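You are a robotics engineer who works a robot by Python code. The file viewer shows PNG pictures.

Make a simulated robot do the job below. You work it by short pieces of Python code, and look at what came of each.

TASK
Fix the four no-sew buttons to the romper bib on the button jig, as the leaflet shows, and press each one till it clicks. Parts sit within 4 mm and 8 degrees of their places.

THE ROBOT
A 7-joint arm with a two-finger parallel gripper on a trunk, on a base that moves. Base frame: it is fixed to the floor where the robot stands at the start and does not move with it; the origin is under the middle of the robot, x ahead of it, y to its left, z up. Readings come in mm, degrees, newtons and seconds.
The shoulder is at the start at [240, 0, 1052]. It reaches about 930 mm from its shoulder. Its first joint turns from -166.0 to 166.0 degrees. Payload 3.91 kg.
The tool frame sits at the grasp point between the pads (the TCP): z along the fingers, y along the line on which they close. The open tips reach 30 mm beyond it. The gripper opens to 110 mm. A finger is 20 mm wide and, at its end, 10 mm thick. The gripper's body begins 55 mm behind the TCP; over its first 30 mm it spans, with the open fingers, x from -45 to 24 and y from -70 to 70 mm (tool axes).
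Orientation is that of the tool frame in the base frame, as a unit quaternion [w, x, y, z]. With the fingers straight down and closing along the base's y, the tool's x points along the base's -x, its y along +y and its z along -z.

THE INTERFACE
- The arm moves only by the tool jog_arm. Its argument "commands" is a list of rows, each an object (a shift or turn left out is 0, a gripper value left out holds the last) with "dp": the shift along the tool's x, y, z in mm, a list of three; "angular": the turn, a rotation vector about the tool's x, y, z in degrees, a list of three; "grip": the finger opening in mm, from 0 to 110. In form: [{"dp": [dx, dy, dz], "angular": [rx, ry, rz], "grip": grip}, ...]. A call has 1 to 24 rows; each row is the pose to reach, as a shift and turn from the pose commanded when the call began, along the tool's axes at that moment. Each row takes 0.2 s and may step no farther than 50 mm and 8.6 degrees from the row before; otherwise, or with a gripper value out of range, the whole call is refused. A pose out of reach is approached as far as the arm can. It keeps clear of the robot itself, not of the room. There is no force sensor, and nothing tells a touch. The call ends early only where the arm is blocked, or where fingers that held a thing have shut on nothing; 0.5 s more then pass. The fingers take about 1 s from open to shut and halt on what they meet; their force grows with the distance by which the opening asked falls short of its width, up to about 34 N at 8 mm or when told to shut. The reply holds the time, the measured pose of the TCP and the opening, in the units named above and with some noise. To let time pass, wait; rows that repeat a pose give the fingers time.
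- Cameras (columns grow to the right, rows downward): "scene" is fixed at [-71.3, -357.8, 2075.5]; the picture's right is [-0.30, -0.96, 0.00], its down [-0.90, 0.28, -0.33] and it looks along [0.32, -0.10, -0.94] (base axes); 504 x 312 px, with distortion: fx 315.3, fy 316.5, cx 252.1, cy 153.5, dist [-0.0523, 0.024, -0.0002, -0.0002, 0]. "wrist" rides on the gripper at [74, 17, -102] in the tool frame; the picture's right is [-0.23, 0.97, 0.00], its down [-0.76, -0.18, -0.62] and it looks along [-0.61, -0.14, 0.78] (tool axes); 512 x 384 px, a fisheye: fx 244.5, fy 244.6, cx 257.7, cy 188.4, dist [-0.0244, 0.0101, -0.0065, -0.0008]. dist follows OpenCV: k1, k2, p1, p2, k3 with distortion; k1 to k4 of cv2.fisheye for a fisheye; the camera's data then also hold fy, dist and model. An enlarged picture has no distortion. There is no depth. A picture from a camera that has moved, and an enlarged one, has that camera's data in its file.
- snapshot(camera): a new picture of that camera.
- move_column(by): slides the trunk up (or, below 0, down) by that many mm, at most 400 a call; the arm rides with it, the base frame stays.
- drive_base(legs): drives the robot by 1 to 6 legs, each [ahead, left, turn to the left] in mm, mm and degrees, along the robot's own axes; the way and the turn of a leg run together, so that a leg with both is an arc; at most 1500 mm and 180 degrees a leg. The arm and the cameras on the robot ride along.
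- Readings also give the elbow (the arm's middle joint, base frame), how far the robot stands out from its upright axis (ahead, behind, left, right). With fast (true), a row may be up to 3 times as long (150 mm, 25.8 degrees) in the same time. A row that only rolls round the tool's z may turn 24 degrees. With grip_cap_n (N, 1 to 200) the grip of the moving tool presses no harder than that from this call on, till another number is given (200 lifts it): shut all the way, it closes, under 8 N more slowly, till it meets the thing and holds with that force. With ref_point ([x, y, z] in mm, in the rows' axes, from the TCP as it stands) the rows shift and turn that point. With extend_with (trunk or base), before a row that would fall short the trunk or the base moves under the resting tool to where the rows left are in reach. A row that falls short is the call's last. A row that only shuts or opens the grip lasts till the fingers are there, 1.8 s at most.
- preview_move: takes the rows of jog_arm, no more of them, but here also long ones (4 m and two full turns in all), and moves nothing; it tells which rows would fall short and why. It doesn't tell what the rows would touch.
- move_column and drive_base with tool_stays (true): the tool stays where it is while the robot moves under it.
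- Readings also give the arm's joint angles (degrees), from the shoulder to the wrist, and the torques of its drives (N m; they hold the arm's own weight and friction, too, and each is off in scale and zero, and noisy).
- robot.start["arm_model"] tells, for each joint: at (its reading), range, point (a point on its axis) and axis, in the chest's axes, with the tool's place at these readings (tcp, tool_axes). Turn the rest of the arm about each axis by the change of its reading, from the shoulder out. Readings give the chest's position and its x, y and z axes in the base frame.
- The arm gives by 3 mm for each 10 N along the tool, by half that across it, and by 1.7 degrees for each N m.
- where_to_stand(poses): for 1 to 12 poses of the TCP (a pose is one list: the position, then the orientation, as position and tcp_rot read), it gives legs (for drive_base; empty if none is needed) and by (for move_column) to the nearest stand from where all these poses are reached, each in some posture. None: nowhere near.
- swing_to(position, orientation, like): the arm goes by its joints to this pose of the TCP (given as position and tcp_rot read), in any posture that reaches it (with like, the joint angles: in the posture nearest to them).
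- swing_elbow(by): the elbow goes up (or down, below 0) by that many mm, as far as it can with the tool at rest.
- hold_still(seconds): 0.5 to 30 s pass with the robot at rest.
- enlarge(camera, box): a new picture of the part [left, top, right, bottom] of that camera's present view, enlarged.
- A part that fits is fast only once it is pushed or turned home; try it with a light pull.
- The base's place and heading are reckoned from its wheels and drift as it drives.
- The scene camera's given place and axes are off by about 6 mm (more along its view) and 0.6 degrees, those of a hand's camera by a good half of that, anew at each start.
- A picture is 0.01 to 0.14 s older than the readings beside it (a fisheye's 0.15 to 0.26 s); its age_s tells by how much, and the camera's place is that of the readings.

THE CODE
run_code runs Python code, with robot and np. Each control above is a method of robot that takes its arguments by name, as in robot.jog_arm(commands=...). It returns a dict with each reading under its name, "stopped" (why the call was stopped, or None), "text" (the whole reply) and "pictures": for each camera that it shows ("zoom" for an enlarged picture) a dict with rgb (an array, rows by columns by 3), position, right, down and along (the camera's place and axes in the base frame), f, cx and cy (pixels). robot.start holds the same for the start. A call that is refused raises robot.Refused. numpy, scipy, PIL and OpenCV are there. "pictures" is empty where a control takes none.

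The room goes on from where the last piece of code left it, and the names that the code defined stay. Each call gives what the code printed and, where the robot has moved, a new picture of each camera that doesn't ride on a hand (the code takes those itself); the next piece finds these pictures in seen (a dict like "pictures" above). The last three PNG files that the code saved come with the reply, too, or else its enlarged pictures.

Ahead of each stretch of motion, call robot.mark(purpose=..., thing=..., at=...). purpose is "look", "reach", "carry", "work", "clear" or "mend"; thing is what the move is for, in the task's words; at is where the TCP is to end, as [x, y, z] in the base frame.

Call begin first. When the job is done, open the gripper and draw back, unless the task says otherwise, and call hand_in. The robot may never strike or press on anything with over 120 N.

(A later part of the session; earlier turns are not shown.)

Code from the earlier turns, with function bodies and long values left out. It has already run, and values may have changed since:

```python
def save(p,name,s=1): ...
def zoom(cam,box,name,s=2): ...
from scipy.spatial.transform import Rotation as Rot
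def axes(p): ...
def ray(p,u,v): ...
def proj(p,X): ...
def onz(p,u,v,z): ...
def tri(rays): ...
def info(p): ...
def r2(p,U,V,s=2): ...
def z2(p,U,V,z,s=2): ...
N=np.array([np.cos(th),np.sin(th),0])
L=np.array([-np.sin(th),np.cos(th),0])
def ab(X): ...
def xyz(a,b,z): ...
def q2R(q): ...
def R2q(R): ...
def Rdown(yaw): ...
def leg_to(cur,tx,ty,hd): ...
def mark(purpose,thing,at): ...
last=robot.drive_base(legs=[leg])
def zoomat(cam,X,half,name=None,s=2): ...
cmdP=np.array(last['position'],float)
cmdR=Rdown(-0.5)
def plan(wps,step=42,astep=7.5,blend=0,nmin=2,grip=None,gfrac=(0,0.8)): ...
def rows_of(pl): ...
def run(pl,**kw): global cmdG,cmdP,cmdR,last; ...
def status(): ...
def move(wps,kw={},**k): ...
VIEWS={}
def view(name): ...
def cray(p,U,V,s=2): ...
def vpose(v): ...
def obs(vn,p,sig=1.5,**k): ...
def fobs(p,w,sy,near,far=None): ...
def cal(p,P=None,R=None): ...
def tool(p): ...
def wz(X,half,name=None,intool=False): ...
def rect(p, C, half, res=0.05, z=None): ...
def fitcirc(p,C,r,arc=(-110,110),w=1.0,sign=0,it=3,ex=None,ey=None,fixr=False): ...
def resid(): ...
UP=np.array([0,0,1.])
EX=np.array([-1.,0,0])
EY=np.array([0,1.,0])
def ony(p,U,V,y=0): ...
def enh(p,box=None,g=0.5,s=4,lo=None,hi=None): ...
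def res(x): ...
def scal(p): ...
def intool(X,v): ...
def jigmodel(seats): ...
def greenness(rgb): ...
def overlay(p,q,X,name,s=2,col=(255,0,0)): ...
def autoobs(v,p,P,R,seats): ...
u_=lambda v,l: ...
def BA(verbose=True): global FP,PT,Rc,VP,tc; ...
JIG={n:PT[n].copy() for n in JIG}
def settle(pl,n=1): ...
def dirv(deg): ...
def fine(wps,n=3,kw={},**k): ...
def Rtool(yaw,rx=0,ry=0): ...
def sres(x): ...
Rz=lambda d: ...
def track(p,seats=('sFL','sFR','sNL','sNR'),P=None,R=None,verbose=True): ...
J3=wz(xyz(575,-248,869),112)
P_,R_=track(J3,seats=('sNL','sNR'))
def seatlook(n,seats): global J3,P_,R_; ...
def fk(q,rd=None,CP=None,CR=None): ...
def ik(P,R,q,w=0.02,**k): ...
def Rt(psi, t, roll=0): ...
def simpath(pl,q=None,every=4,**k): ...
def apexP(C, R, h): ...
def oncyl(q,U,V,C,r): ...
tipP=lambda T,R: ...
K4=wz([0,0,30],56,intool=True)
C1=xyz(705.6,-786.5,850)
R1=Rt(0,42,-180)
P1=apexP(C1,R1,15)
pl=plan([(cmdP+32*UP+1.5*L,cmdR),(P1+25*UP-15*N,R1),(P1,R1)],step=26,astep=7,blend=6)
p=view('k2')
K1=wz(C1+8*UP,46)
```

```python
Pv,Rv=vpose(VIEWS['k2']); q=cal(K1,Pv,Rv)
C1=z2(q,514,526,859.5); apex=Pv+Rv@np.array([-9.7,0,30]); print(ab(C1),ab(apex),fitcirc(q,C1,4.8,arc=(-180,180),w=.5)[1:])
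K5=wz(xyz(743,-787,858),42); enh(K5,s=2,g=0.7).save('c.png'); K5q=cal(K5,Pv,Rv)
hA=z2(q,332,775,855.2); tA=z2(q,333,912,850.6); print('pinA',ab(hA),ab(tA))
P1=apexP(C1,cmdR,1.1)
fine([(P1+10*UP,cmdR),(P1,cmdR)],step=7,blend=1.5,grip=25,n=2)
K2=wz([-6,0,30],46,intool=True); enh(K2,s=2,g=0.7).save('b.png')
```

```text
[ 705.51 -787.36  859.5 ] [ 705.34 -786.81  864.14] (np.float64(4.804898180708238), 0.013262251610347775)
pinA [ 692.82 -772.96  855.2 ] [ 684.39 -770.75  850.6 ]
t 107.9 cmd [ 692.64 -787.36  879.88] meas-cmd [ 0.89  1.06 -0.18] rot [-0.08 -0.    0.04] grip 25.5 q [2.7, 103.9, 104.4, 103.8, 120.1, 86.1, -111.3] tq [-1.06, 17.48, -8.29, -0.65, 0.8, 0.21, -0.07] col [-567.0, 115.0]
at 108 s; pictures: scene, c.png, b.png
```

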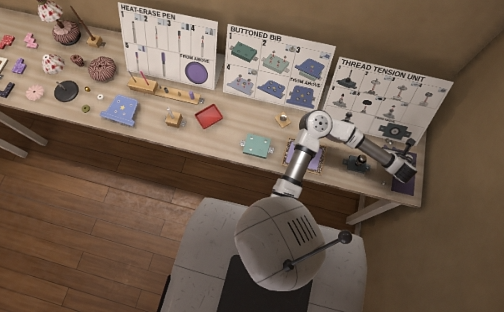

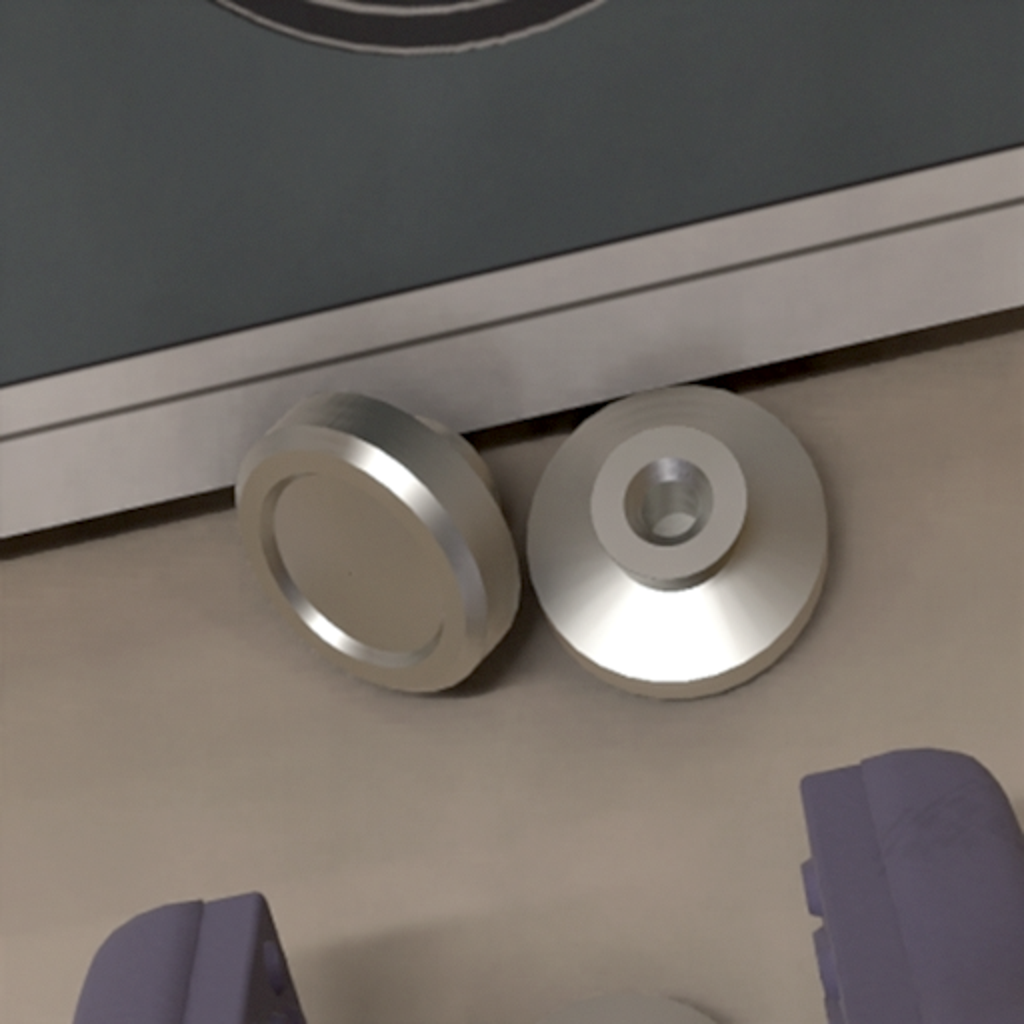

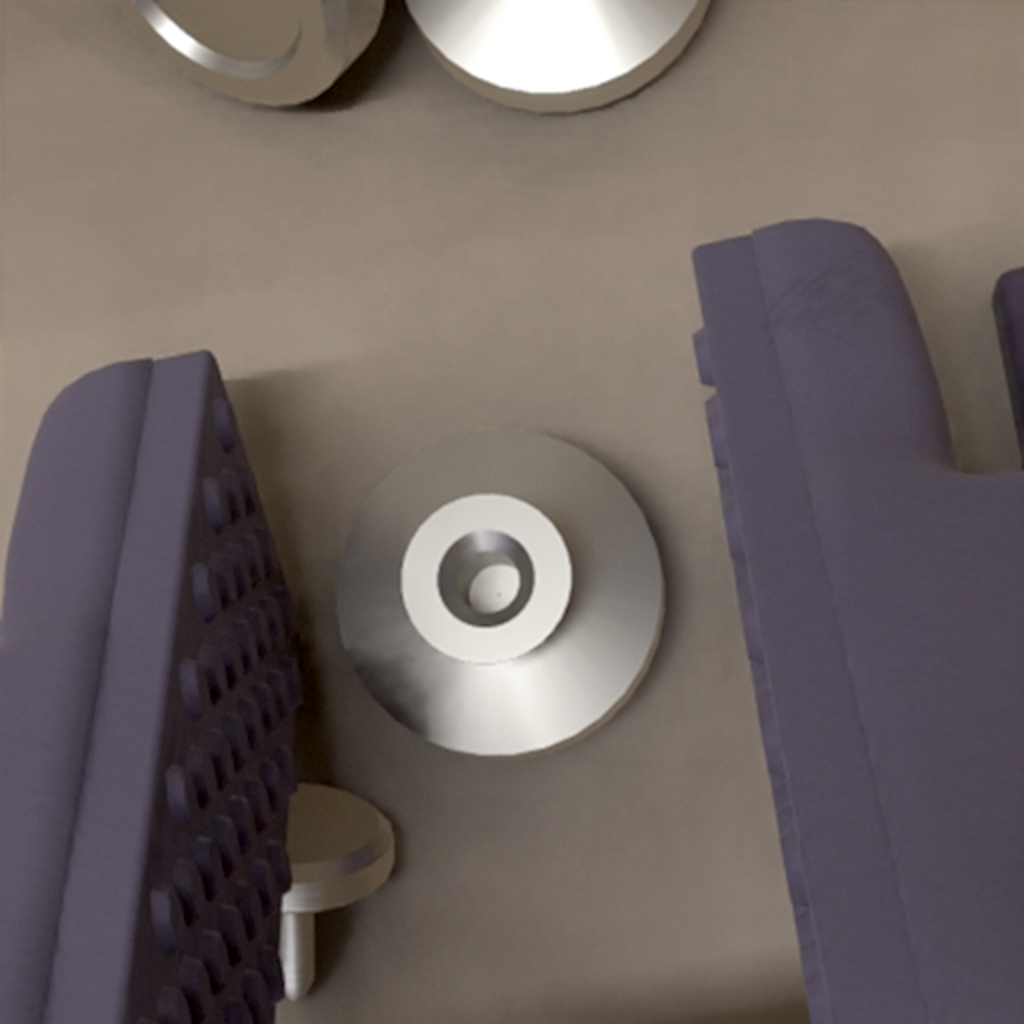

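```python
q=cal(K2,cmdP,cmdR); apex=cmdP+cmdR@np.array([-9.7,0,30])
c,r,e=fitcirc(q,z2(q,487,578,859.5),4.8,arc=(-180,180),w=.5); print(ab(c-apex),r,e)
c2,r,e=fitcirc(q,c-5.1*UP,9.55,arc=(90,270),w=.5); print(ab(c2-apex),r,e)
if abs(ab(c-apex)[0])<1.3:
    P1=cmdP-0.4*UP
    run(settle([(P1,cmdR,None),(P1,cmdR,17)],1))
    if last['grip_width']>17.6:
        fine([(cmdP+22*UP,cmdR)],step=10,n=1)
    K4=wz([-6,0,30],46,intool=True); enh(K4,s=2,g=0.7).save('b.png')
```

```text
[-0.46  1.11  8.4 ] 4.823602348449089 0.013244105020789654
[-0.46  1.09  3.3 ] 9.586765479971818 0.015451764090869347
t 109.0 cmd [ 692.64 -787.36  879.48] meas-cmd [ 0.75  1.09 -0.08] rot [ 0.01  0.25 -0.01] grip 18.5 q [2.7, 103.9, 104.5, 103.9, 120.2, 86.1, -111.4] tq [-0.04, 16.02, -7.16, -0.64, 0.43, 0.08, -0.03] col [-567.0, 115.0]
t 110.4 cmd [ 692.64 -787.36  901.48] meas-cmd [-0.69  0.57 -0.68] rot [-0.04  0.01 -0.06] grip 18.5 q [2.1, 105.5, 102.4, 104.0, 118.2, 87.1, -110.0] tq [-1.5, 17.12, -8.31, -1.5, 0.75, 0.05, -0.04] col [-567.0, 115.0]
at 110 s; pictures: scene, b.png
```

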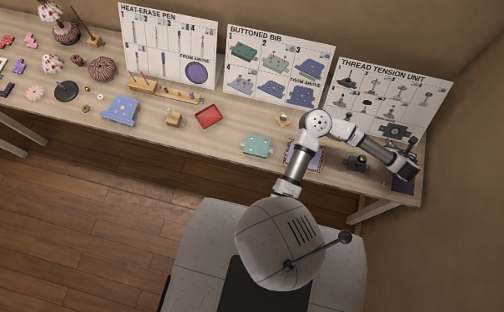

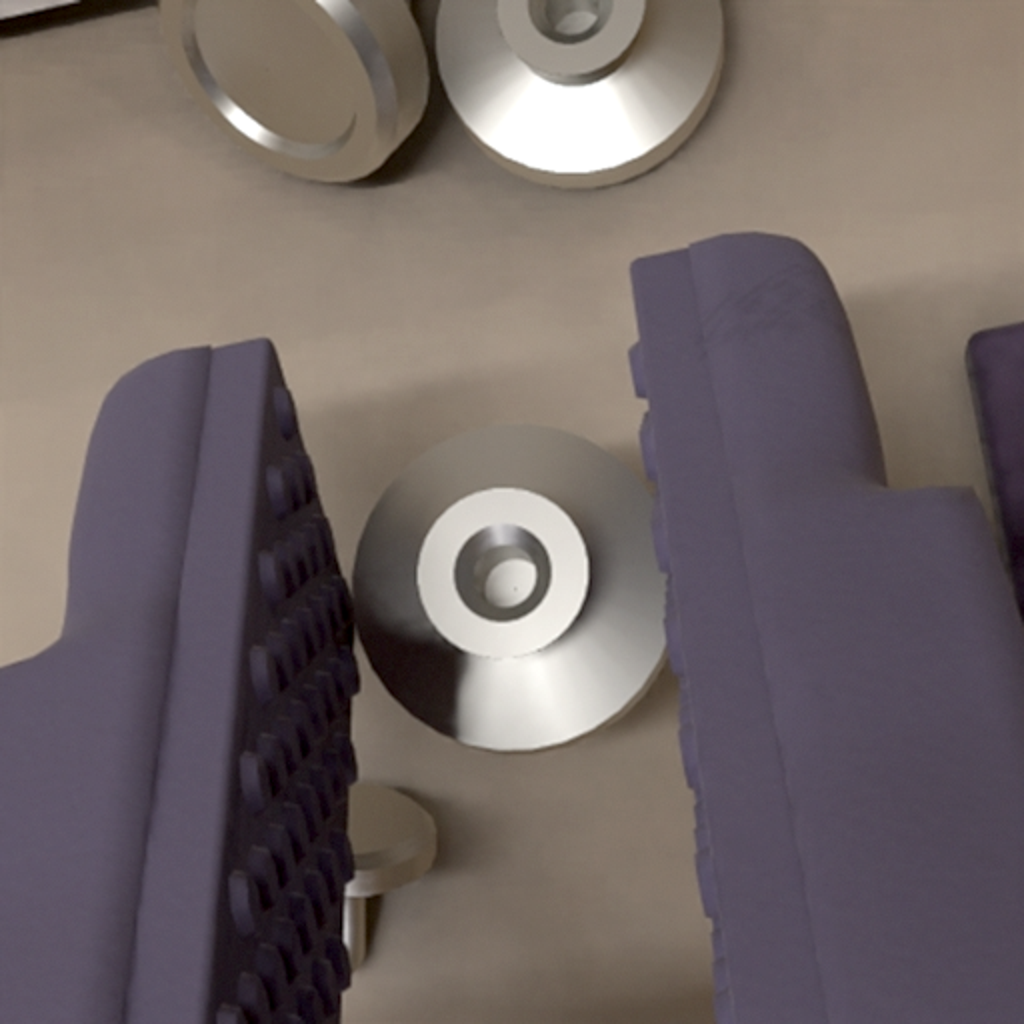

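```python
D2=xyz(556,-735,850); R2=Rt(-8,72,0); P2=apexP(D2,R2,10)
Ra=Rt(0,46,-162);Rb=Rt(-4,58,-90);Rc_=Rt(-8,69,-18)
pl=plan([(tipP(xyz(685,-787,925),Ra),Ra),(tipP(xyz(595,-778,938),Rb),Rb),(tipP(xyz(556,-738,910),Rc_),Rc_),(P2,R2)],step=25,astep=8.5,blend=10)
print(len(pl)); simpath(pl,every=6); t=robot.preview_move(commands=rows_of(pl[-24:]))['text']; print(t)
if 'every row' in t:
    run(settle(pl,24-len(pl)))
    p=view('f2'); save(p,'a.png',2)
    zoom('scene',[330,150,440,250],'c.png');
```

```text
24
0 [   2.  106.  102.  105.  118.   88. -108.] 0.0 elbow [ 599. -440. 1147.]
6 [  7. 119. 106. 115. 114.  92. -74.] 0.0 elbow [ 567. -467. 1216.]
12 [ 13. 123. 109. 125. 117.  97. -36.] 0.0 elbow [ 547. -492. 1239.]
18 [ 18. 123. 117. 133. 123. 104.   2.] 0.0 elbow [ 539. -517. 1235.]
23 [ 26. 120. 130. 135. 129. 106.  24.] 0.0 elbow [ 530. -561. 1212.]
would fall short: row 23, 24 (row 23: joint 6, 7 at its end (1 is at the shoulder); short by 4.0 mm and 108.0 degrees; another posture of the arm reaches the last pose; with extend_with the robot looks for a place from which the rows are in reach)
at 110 s; pictures: scene
```

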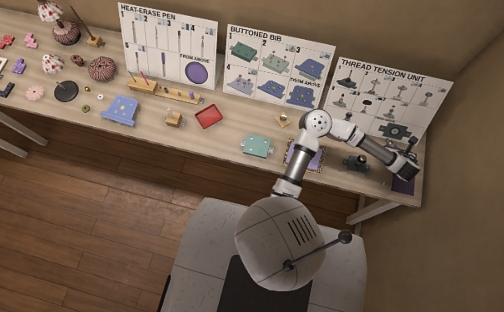

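```python
def rows_of(pl):
    rows=[];prev=np.zeros(3)
    for p,R,g in pl:
        v=Rot.from_matrix(cmdR.T@R).as_rotvec(degrees=True); n=np.linalg.norm(v)
        if n>90:
            v2=v*(n-360)/n
            if np.linalg.norm(v2-prev)<np.linalg.norm(v-prev): v=v2
        prev=v
        r={'dp':[float(x) for x in cmdR.T@(p-cmdP)],'angular':[float(x) for x in v]}
        if g is not None: r['grip']=float(g)
        rows.append(r)
    return rows
t=robot.preview_move(commands=rows_of(pl))['text']; print(t)
if 'every row' in t:
    run(pl)
    p=view('f2'); save(p,'a.png',2)
    zoom('scene',[330,150,440,250],'c.png');
```

```text
every row is in reach
t 115.7 cmd [ 530.71 -731.45  878.5 ] meas-cmd [ 1.58 -0.4  -1.7 ] rot [-0.16  0.3  -0.07] grip 18.5 q [24.9, 118.2, 128.4, 134.4, 130.2, 107.6, 25.6] tq [-1.13, 15.08, -4.06, -0.37, 0.48, 0.86, 0.01] col [-567.0, 115.0]
cam in cmd tool [  74.96   17.51 -102.24] [[-0.2246, -0.7646, -0.6041], [0.9745, -0.1769, -0.1383], [-0.0011, -0.6197, 0.7848]]
at 116 s; pictures: scene, a.png, c.png
```

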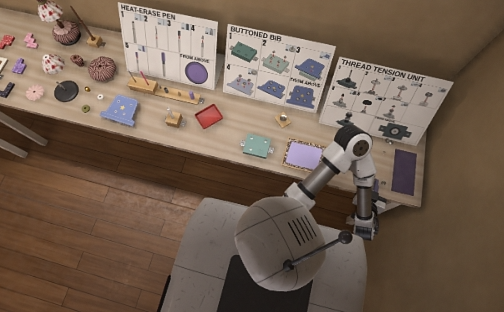

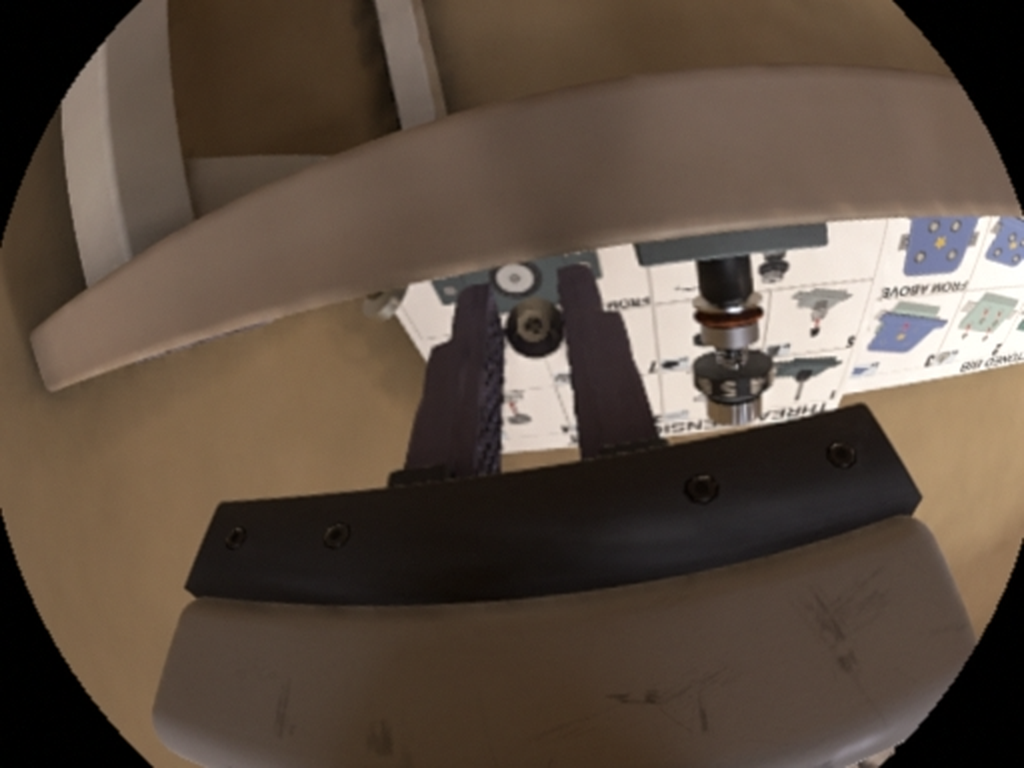

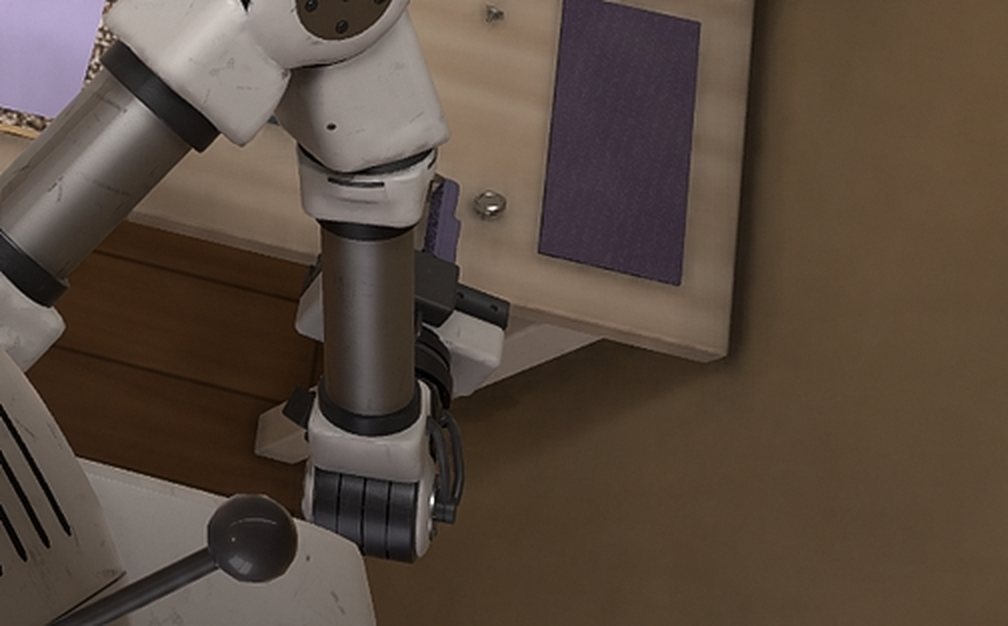

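```python
P1=cmdP-8.0*UP
run(settle(plan([(P1,cmdR)],step=6)+[(P1,cmdR,None),(P1,cmdR,28)],2))
R1=Rdown(-15); tgt=hA-18*dirv(-15); tgt[2]=902
mark('mend','last button pin, lying on its side',tgt-14*UP)
Rm=Rt(-10,40)
pl=plan([(cmdP+40*UP,cmdR),(tipP(xyz(610,-775,925),Rm),Rm),(tgt+25*UP,R1),(tgt,R1)],step=26,astep=8,blend=8)
print(len(pl)); run(settle(pl,3))
p=view('a1')
B1=wz(hA,42); enh(B1,s=2,g=0.7).save('a.png')
S11=zoom('scene',[350,160,410,200],'c.png');
```

```text
t 117.6 cmd [ 530.71 -731.45  870.5 ] meas-cmd [ 0.48 -1.29 -1.  ] rot [-0.21  0.07 -0.26] grip 27.6 q [25.7, 116.9, 129.5, 133.7, 130.8, 108.1, 24.9] tq [-1.29, 14.55, -4.59, 0.05, 0.43, 0.81, -0.08] col [-567.0, 115.0]
14
t 121.1 cmd [ 675.43 -768.3   902.  ] meas-cmd [-0.88 -0.98  0.  ] rot [ 0.2   0.17 -0.35] grip 27.6 q [-2.6, 96.7, 89.2, 87.7, 83.2, 90.9, 109.1] tq [-1.16, 18.68, -8.43, 0.12, 0.01, -0.05, -0.06] col [-567.0, 115.0]
cam in cmd tool [  75.93   15.43 -101.4 ] [[-0.2227, -0.763, -0.6068], [0.9749, -0.1727, -0.1406], [0.0025, -0.6229, 0.7823]]
at 121 s; pictures: scene, a.png, c.png
```

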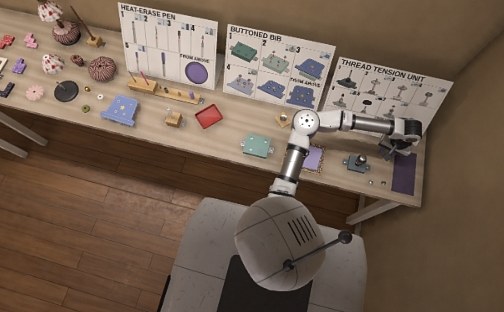

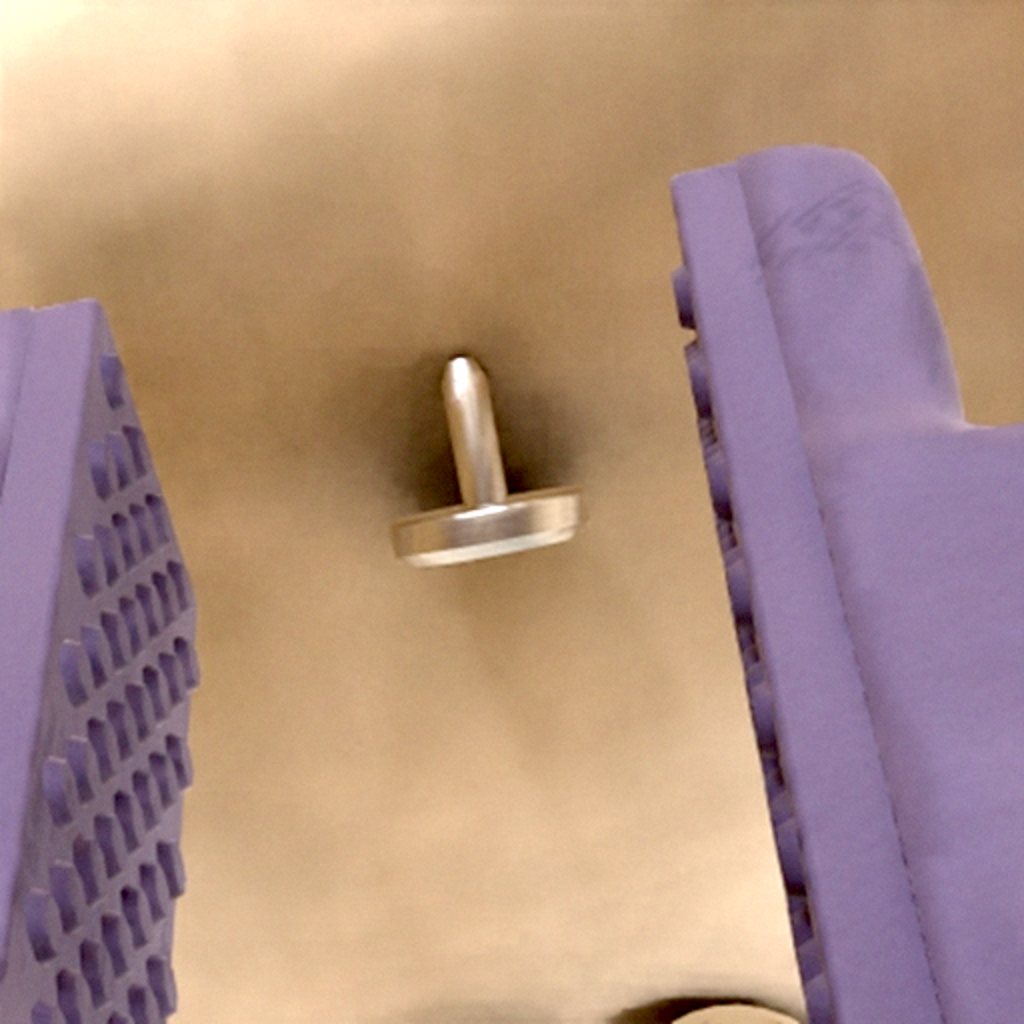

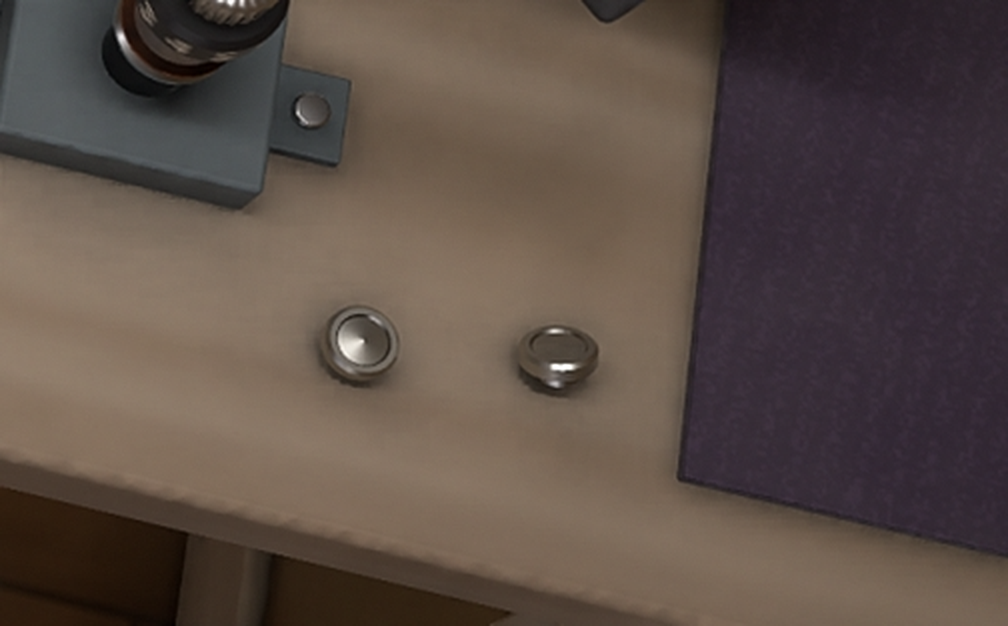

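```python
q=cal(B1); hA=z2(q,487,527,855); tA=z2(q,460,358,850.6); d=ab(hA-tA); print(ab(hA),ab(tA),np.degrees(np.arctan2(d[1],d[0])))
P1=hA-17.5*dirv(-15);P1[2]=887.1; ex=dirv(-15)
pl=[(P1+h*UP,cmdR,6.5) for h in (13,10,7,4,1.5,0)]+[(P1+ex*t,cmdR,None) for t in (0.5,3,5,7,9,11,13,15.3)]
run(settle(pl+[(pl[-1][0],cmdR,14)],2))
B3=wz([-8,0,33],42,intool=True); enh(B3,s=2,g=0.7).save('a.png')
```

```text
[ 691.89 -773.83  855.  ] [ 683.02 -771.12  850.6 ] -16.976732720412542
t 125.0 cmd [ 689.77 -773.26  887.1 ] meas-cmd [ 0.12 -0.28 -1.2 ] rot [0.05 0.11 0.16] grip 13.9 q [-1.3, 95.5, 90.5, 84.0, 84.3, 90.0, 112.0] tq [-0.56, 18.9, -8.58, -0.11, -0.02, -0.13, -0.04] col [-567.0, 115.0]
at 125 s; pictures: scene, a.png
```

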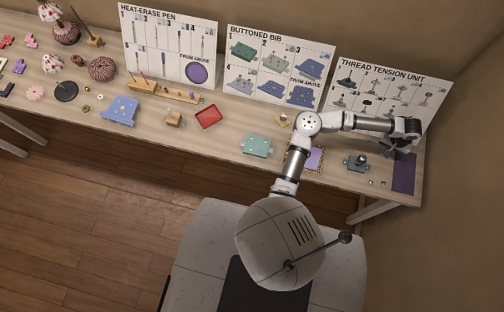

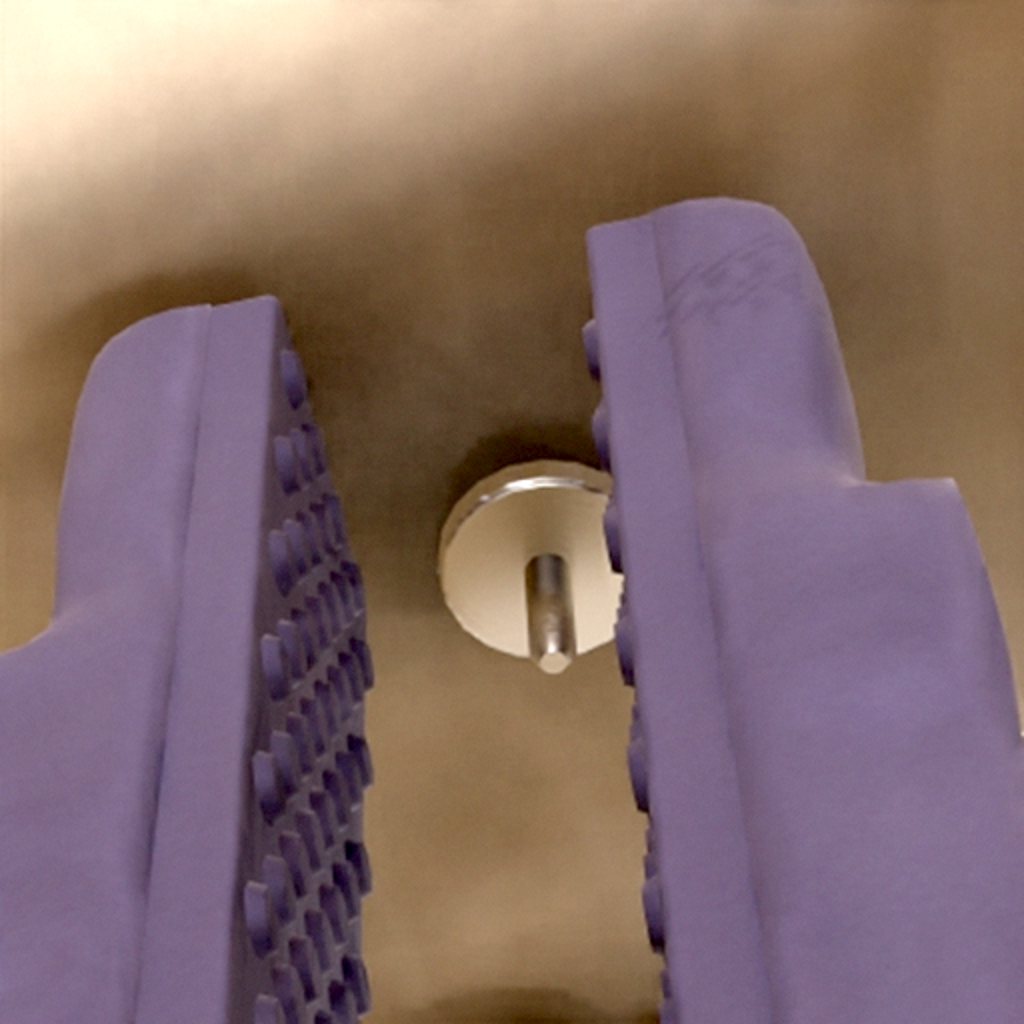

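```python
c=z2(tool(B3),548,571,34.2); print(c)
P1=cmdP+cmdR@np.array([c[0]-4.5,c[1],1.0])
mark('reach','fourth button pin',P1)
fine([(P1,cmdR)],step=7,n=2)
B4=wz([5,0,33],42,intool=True); enh(B4,s=2,g=0.7).save('a.png')
c,r,e=fitcirc(tool(B4),[4.5,0,33],6,sign=-1,ex=EX,ey=EY,w=1.8,it=4,arc=(-100,70)); print(c,r,e)
if abs(c[1])<0.9 and 2<c[0]<7 and 5.85<r<6.12:
    run(settle([(cmdP,cmdR,1.6)],1))
    B5=wz([5,0,33],42,intool=True); enh(B5,s=2,g=0.7).save('b.png')
```

```text
[-12.3    1.82  34.2 ]
t 126.5 cmd [ 706.46 -775.85  886.1 ] meas-cmd [ 0.67 -0.67 -1.  ] rot [0.05 0.11 0.16] grip 13.9 q [-0.1, 95.3, 90.7, 80.1, 84.4, 90.1, 114.7] tq [-0.65, 20.01, -8.55, 0.4, -0.02, -0.14, -0.06] col [-567.0, 115.0]
[ 3.7   0.45 33.  ] 6.023422797660885 0.014732292970999428
t 127.5 cmd [ 706.46 -775.85  886.1 ] meas-cmd [ 0.67 -0.67 -0.9 ] rot [0.05 0.11 0.16] grip 1.1 q [-0.1, 95.4, 90.7, 80.2, 84.4, 90.1, 114.7] tq [-0.55, 19.43, -7.97, -0.09, 0.02, -0.05, -0.07] col [-567.0, 115.0]
at 128 s; pictures: scene, a.png, b.png
```

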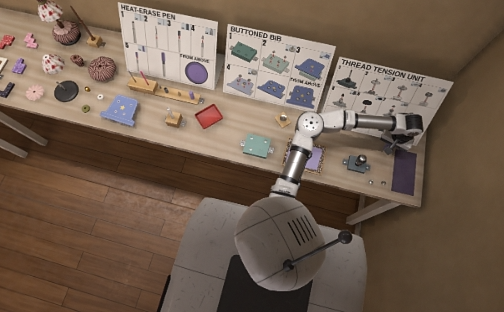

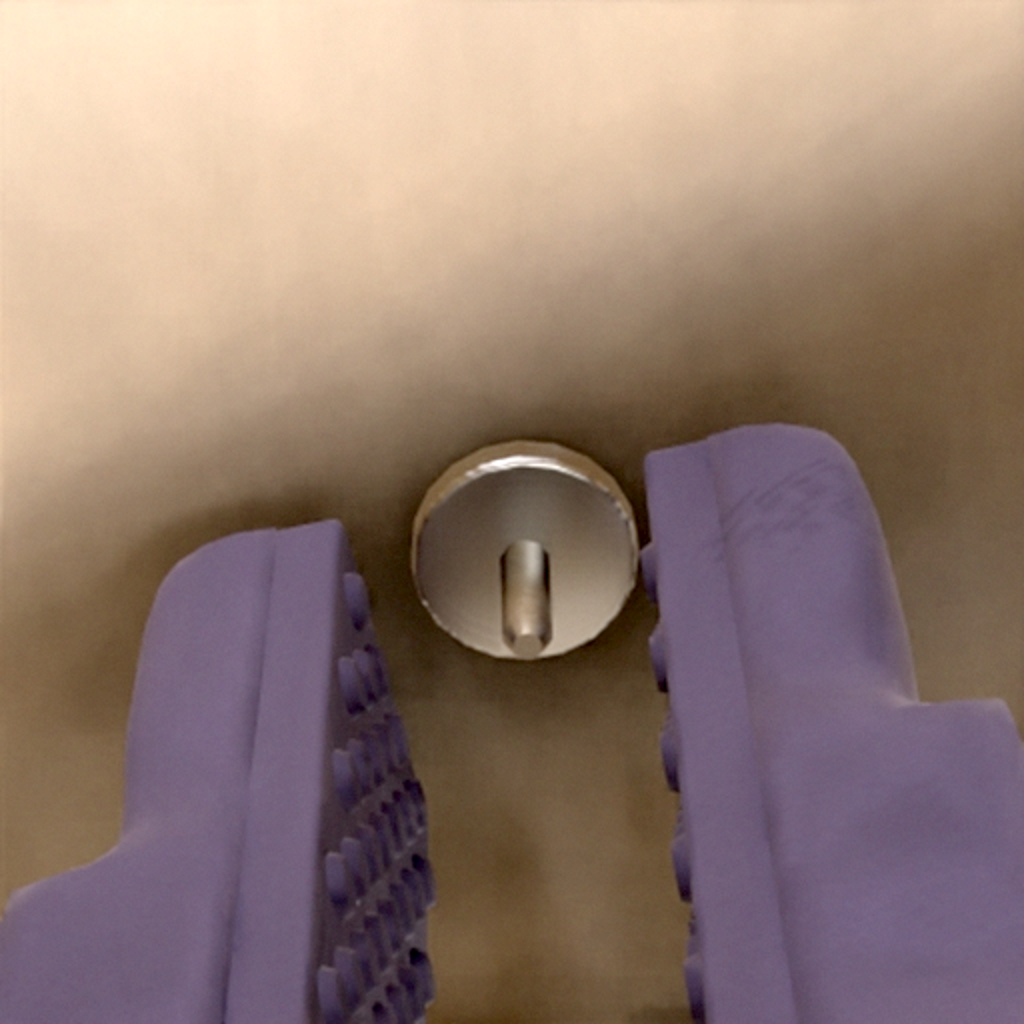

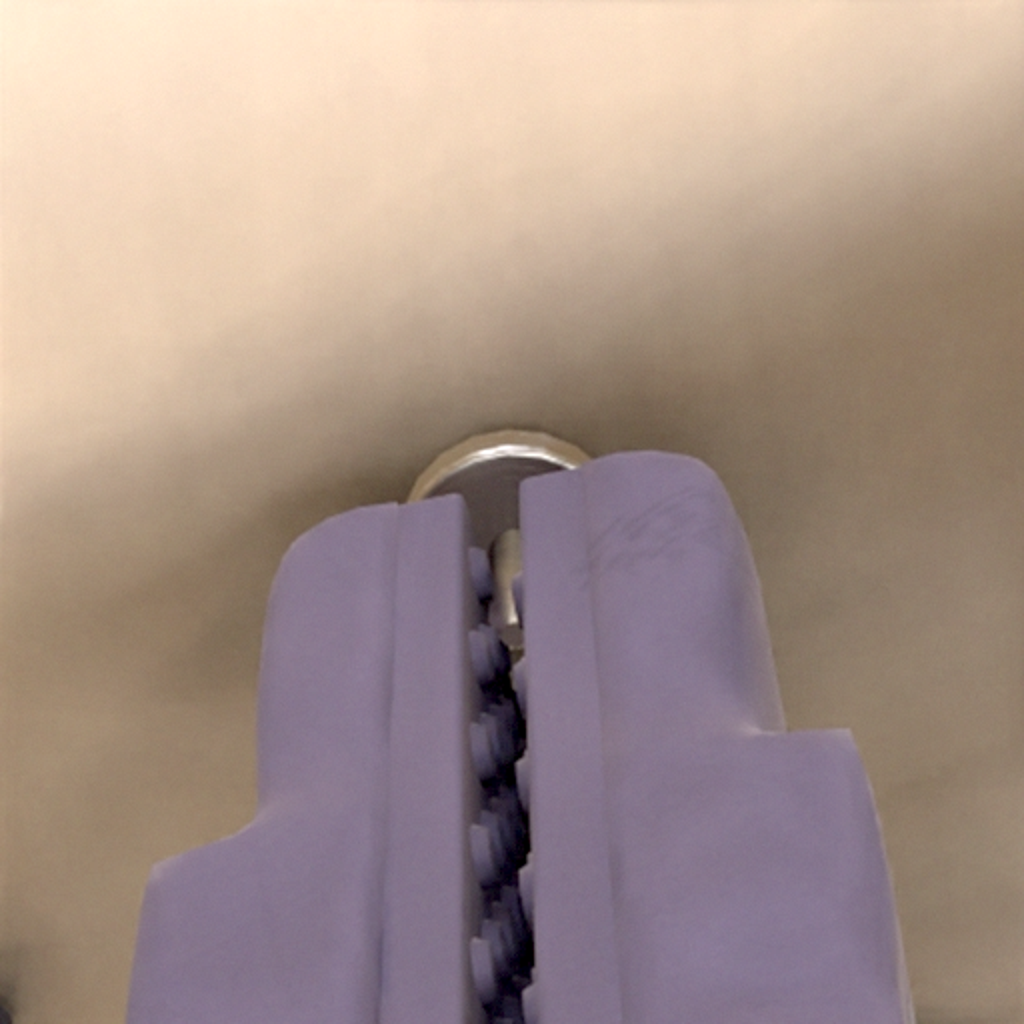

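```python
held=z2(tool(B5),510,551,32.8); print(held)
BIAS=xyz(-0.6,-0.1,-1.3)
R1=Rdown(0); tgt=JIG['sNR']-R1@held-BIAS; a0=ab(cmdP)
mark('carry','fourth button pin to the near right seat',tgt)
pl=plan([(xyz(a0[0]-5,a0[1],985),Rdown(-12)),(xyz(670,-665,1005),Rdown(-10)),(xyz(572,-300,965),R1),(tgt+14*UP,R1)],blend=25,step=47)
pl+=[(tgt+h*UP,R1,None) for h in (7,4)]
print(len(pl)); run(settle(pl,2))
e=seatlook('sNR',('sNR',))
overlay(J3,cal(J3,P_,R_),jigmodel(['sFL','sFR','sNL','sNR'])[0],'a.png')
H5=wz([5,0,36],42,intool=True); enh(H5,s=2,g=0.7).save('b.png')
```

```text
[ 4.44 -0.14 32.8 ]
18
t 131.6 cmd [ 568.61 -270.78  907.34] meas-cmd [-0.36  0.33  0.76] rot [-0.06 -0.22 -0.04] grip 1.1 q [-88.9, 93.1, 80.2, 135.0, 81.0, 94.5, 133.0] tq [-1.78, 12.16, -6.84, -0.01, 0.14, -0.12, 0.02] col [-567.0, 115.0]
track n 140 med 0.073 corr [ 1.72 -0.52 -1.13 -0.    0.    0.18] true-cmd [ 0.38  0.13 -1.11]
seat-held [ 1.07 -0.2   4.18]
at 132 s; pictures: scene, a.png, b.png
```

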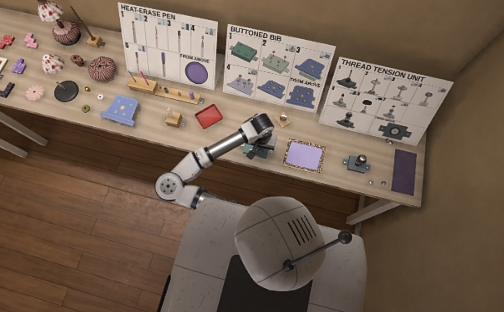

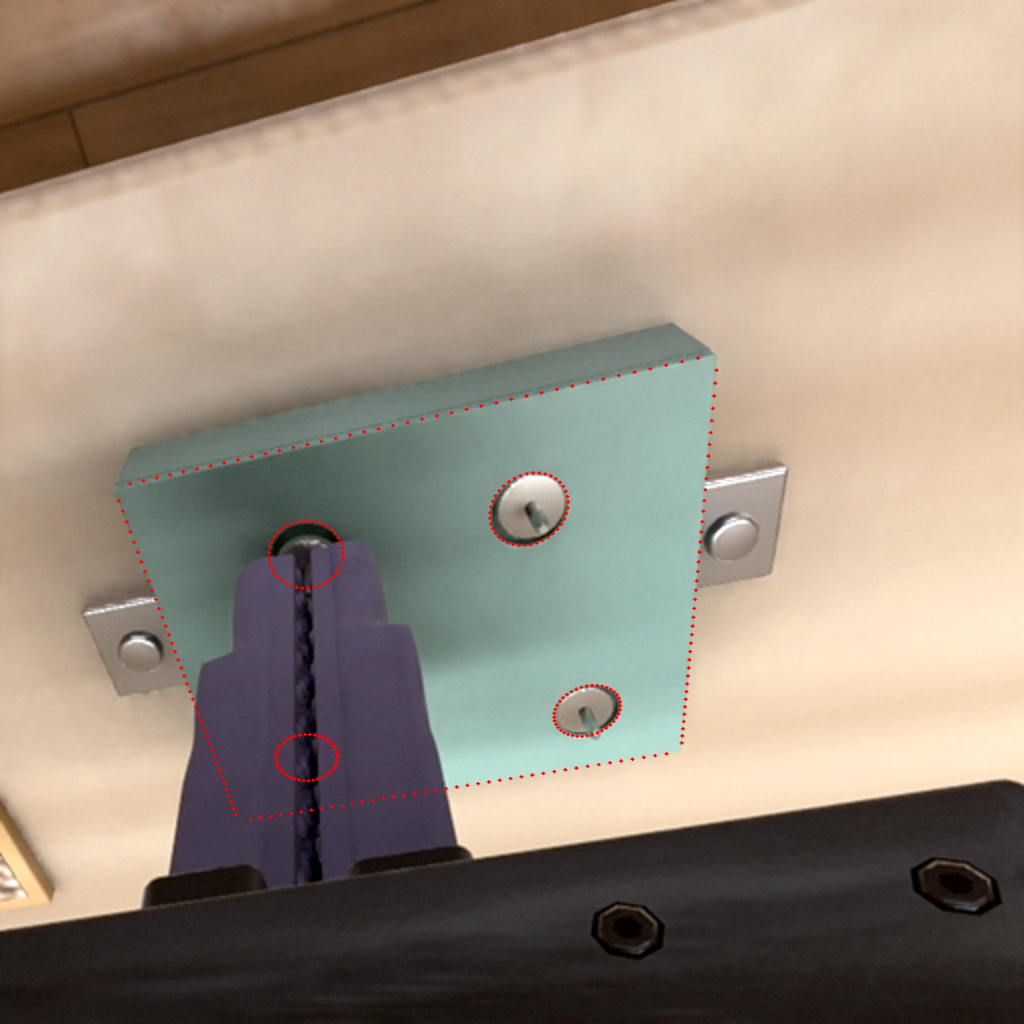

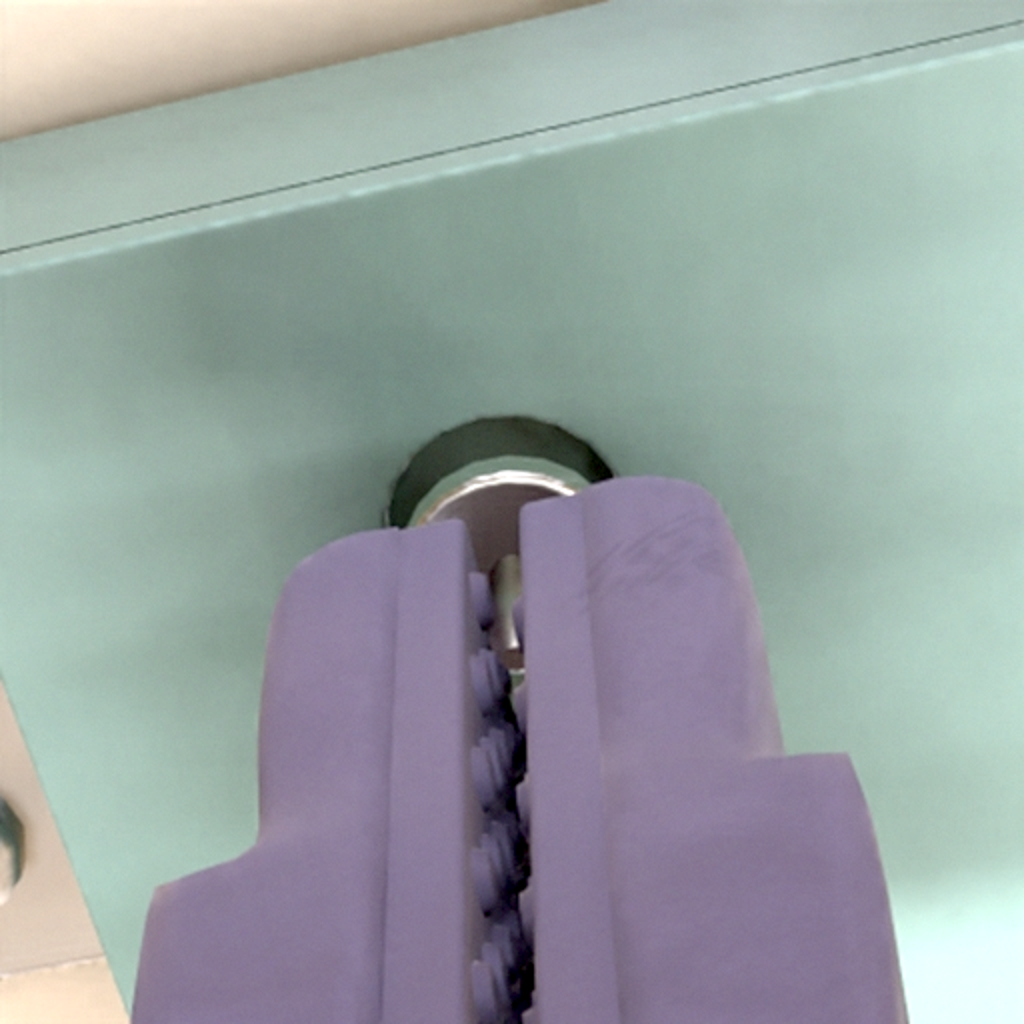

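```python
P1=cmdP+R_@(e*[0.6,0.7,1]); run(settle([(P1+h*UP,cmdR,None) for h in (3.6,2.8,1.6,0.6,0)],2)); e=seatlook('sNR',('sNR',))
H5=wz([5,0,36],42,intool=True); enh(H5,s=2,g=0.7).save('b.png')
```

```text
t 133.1 cmd [ 567.98 -270.93  903.16] meas-cmd [-0.79 -1.45 -0.66] rot [-0.06 -0.22 -0.04] grip 1.1 q [-89.1, 92.8, 80.9, 135.3, 81.7, 94.2, 133.0] tq [-0.97, 12.47, -6.68, -0.01, -0.08, -0.06, -0.04] col [-567.0, 115.0]
track n 132 med 0.077 corr [ 1.98  0.18 -0.88  0.    0.19  0.17] true-cmd [ 0.42  0.31 -1.34]
seat-held [ 0.4  -0.21 -0.22]
at 133 s; pictures: scene, b.png
```

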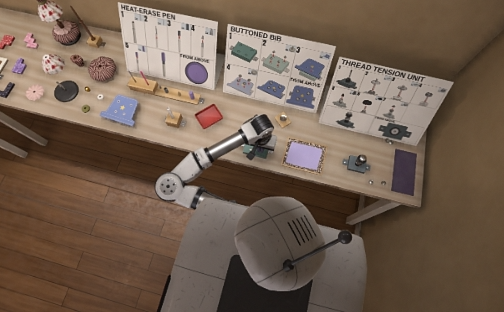

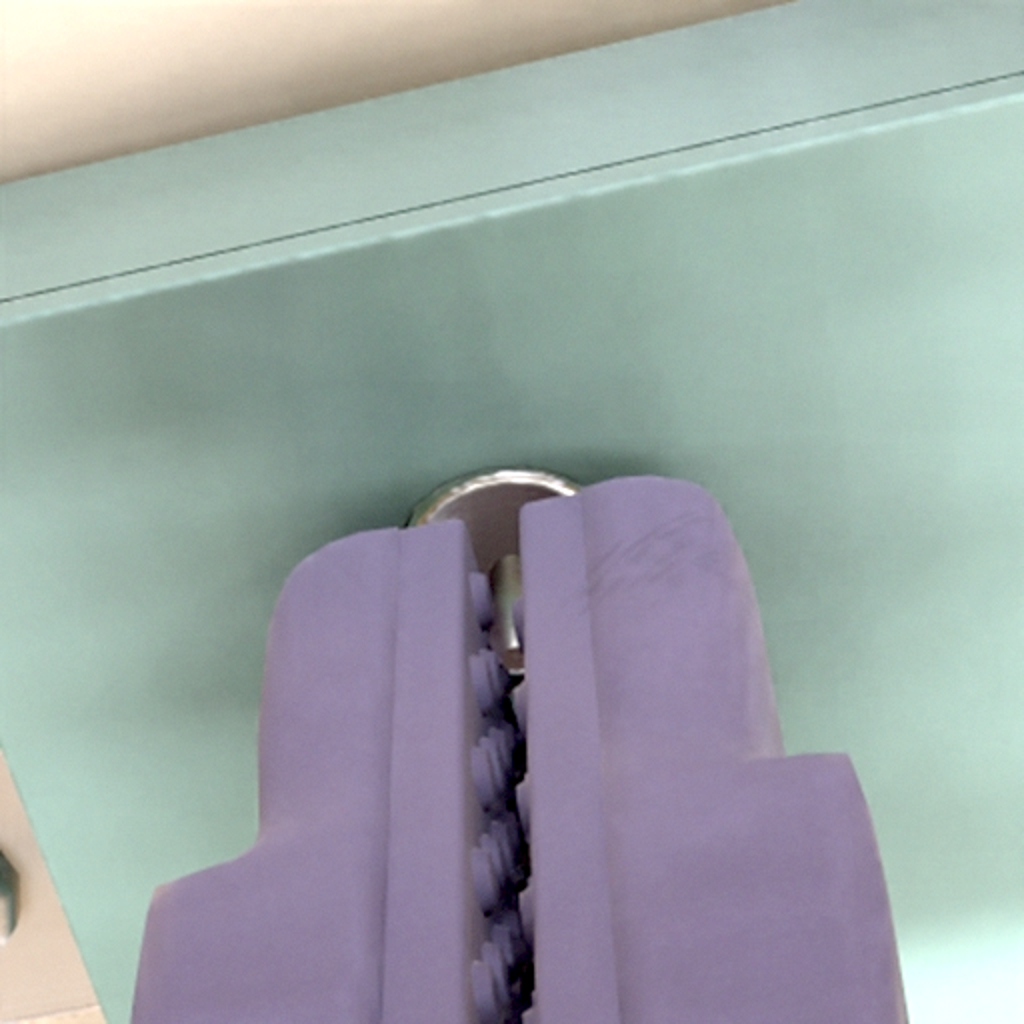

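```python
mark('clear','button pins in the jig',cmdP+45*UP)
run(settle([(cmdP,cmdR,12)]+plan([(cmdP+45*UP,cmdR)],step=25,grip=24,gfrac=(0.4,1)),1))
J4=wz(xyz(585,-250,869),75); enh(J4,s=2,g=0.8).save('a.png')
p=view('j9'); save(p,'b.png',2)
ims=[robot.enlarge(camera='scene',box=[98,92,144,128])['pictures']['zoom'] for i in range(4)]
S12=dict(ims[0]);S12['rgb']=np.mean([i['rgb'] for i in ims],0).astype(np.uint8); enh(S12,s=2,g=0.7).save('c.png')
```

```text
t 134.7 cmd [ 567.98 -270.93  948.16] meas-cmd [-1.96 -0.29 -1.16] rot [-0.09 -0.33  0.07] grip 24.3 q [-88.7, 95.7, 74.2, 133.5, 75.1, 97.1, 133.2] tq [-0.4, 11.92, -6.65, -1.13, -0.1, -0.02, 0.03] col [-567.0, 115.0]
cam in cmd tool [ 75.43  16.31 -99.44] [[-0.2295, -0.7585, -0.61], [0.9733, -0.1781, -0.1448], [0.0012, -0.6269, 0.7791]]
at 135 s; pictures: scene, a.png, b.png, c.png
```

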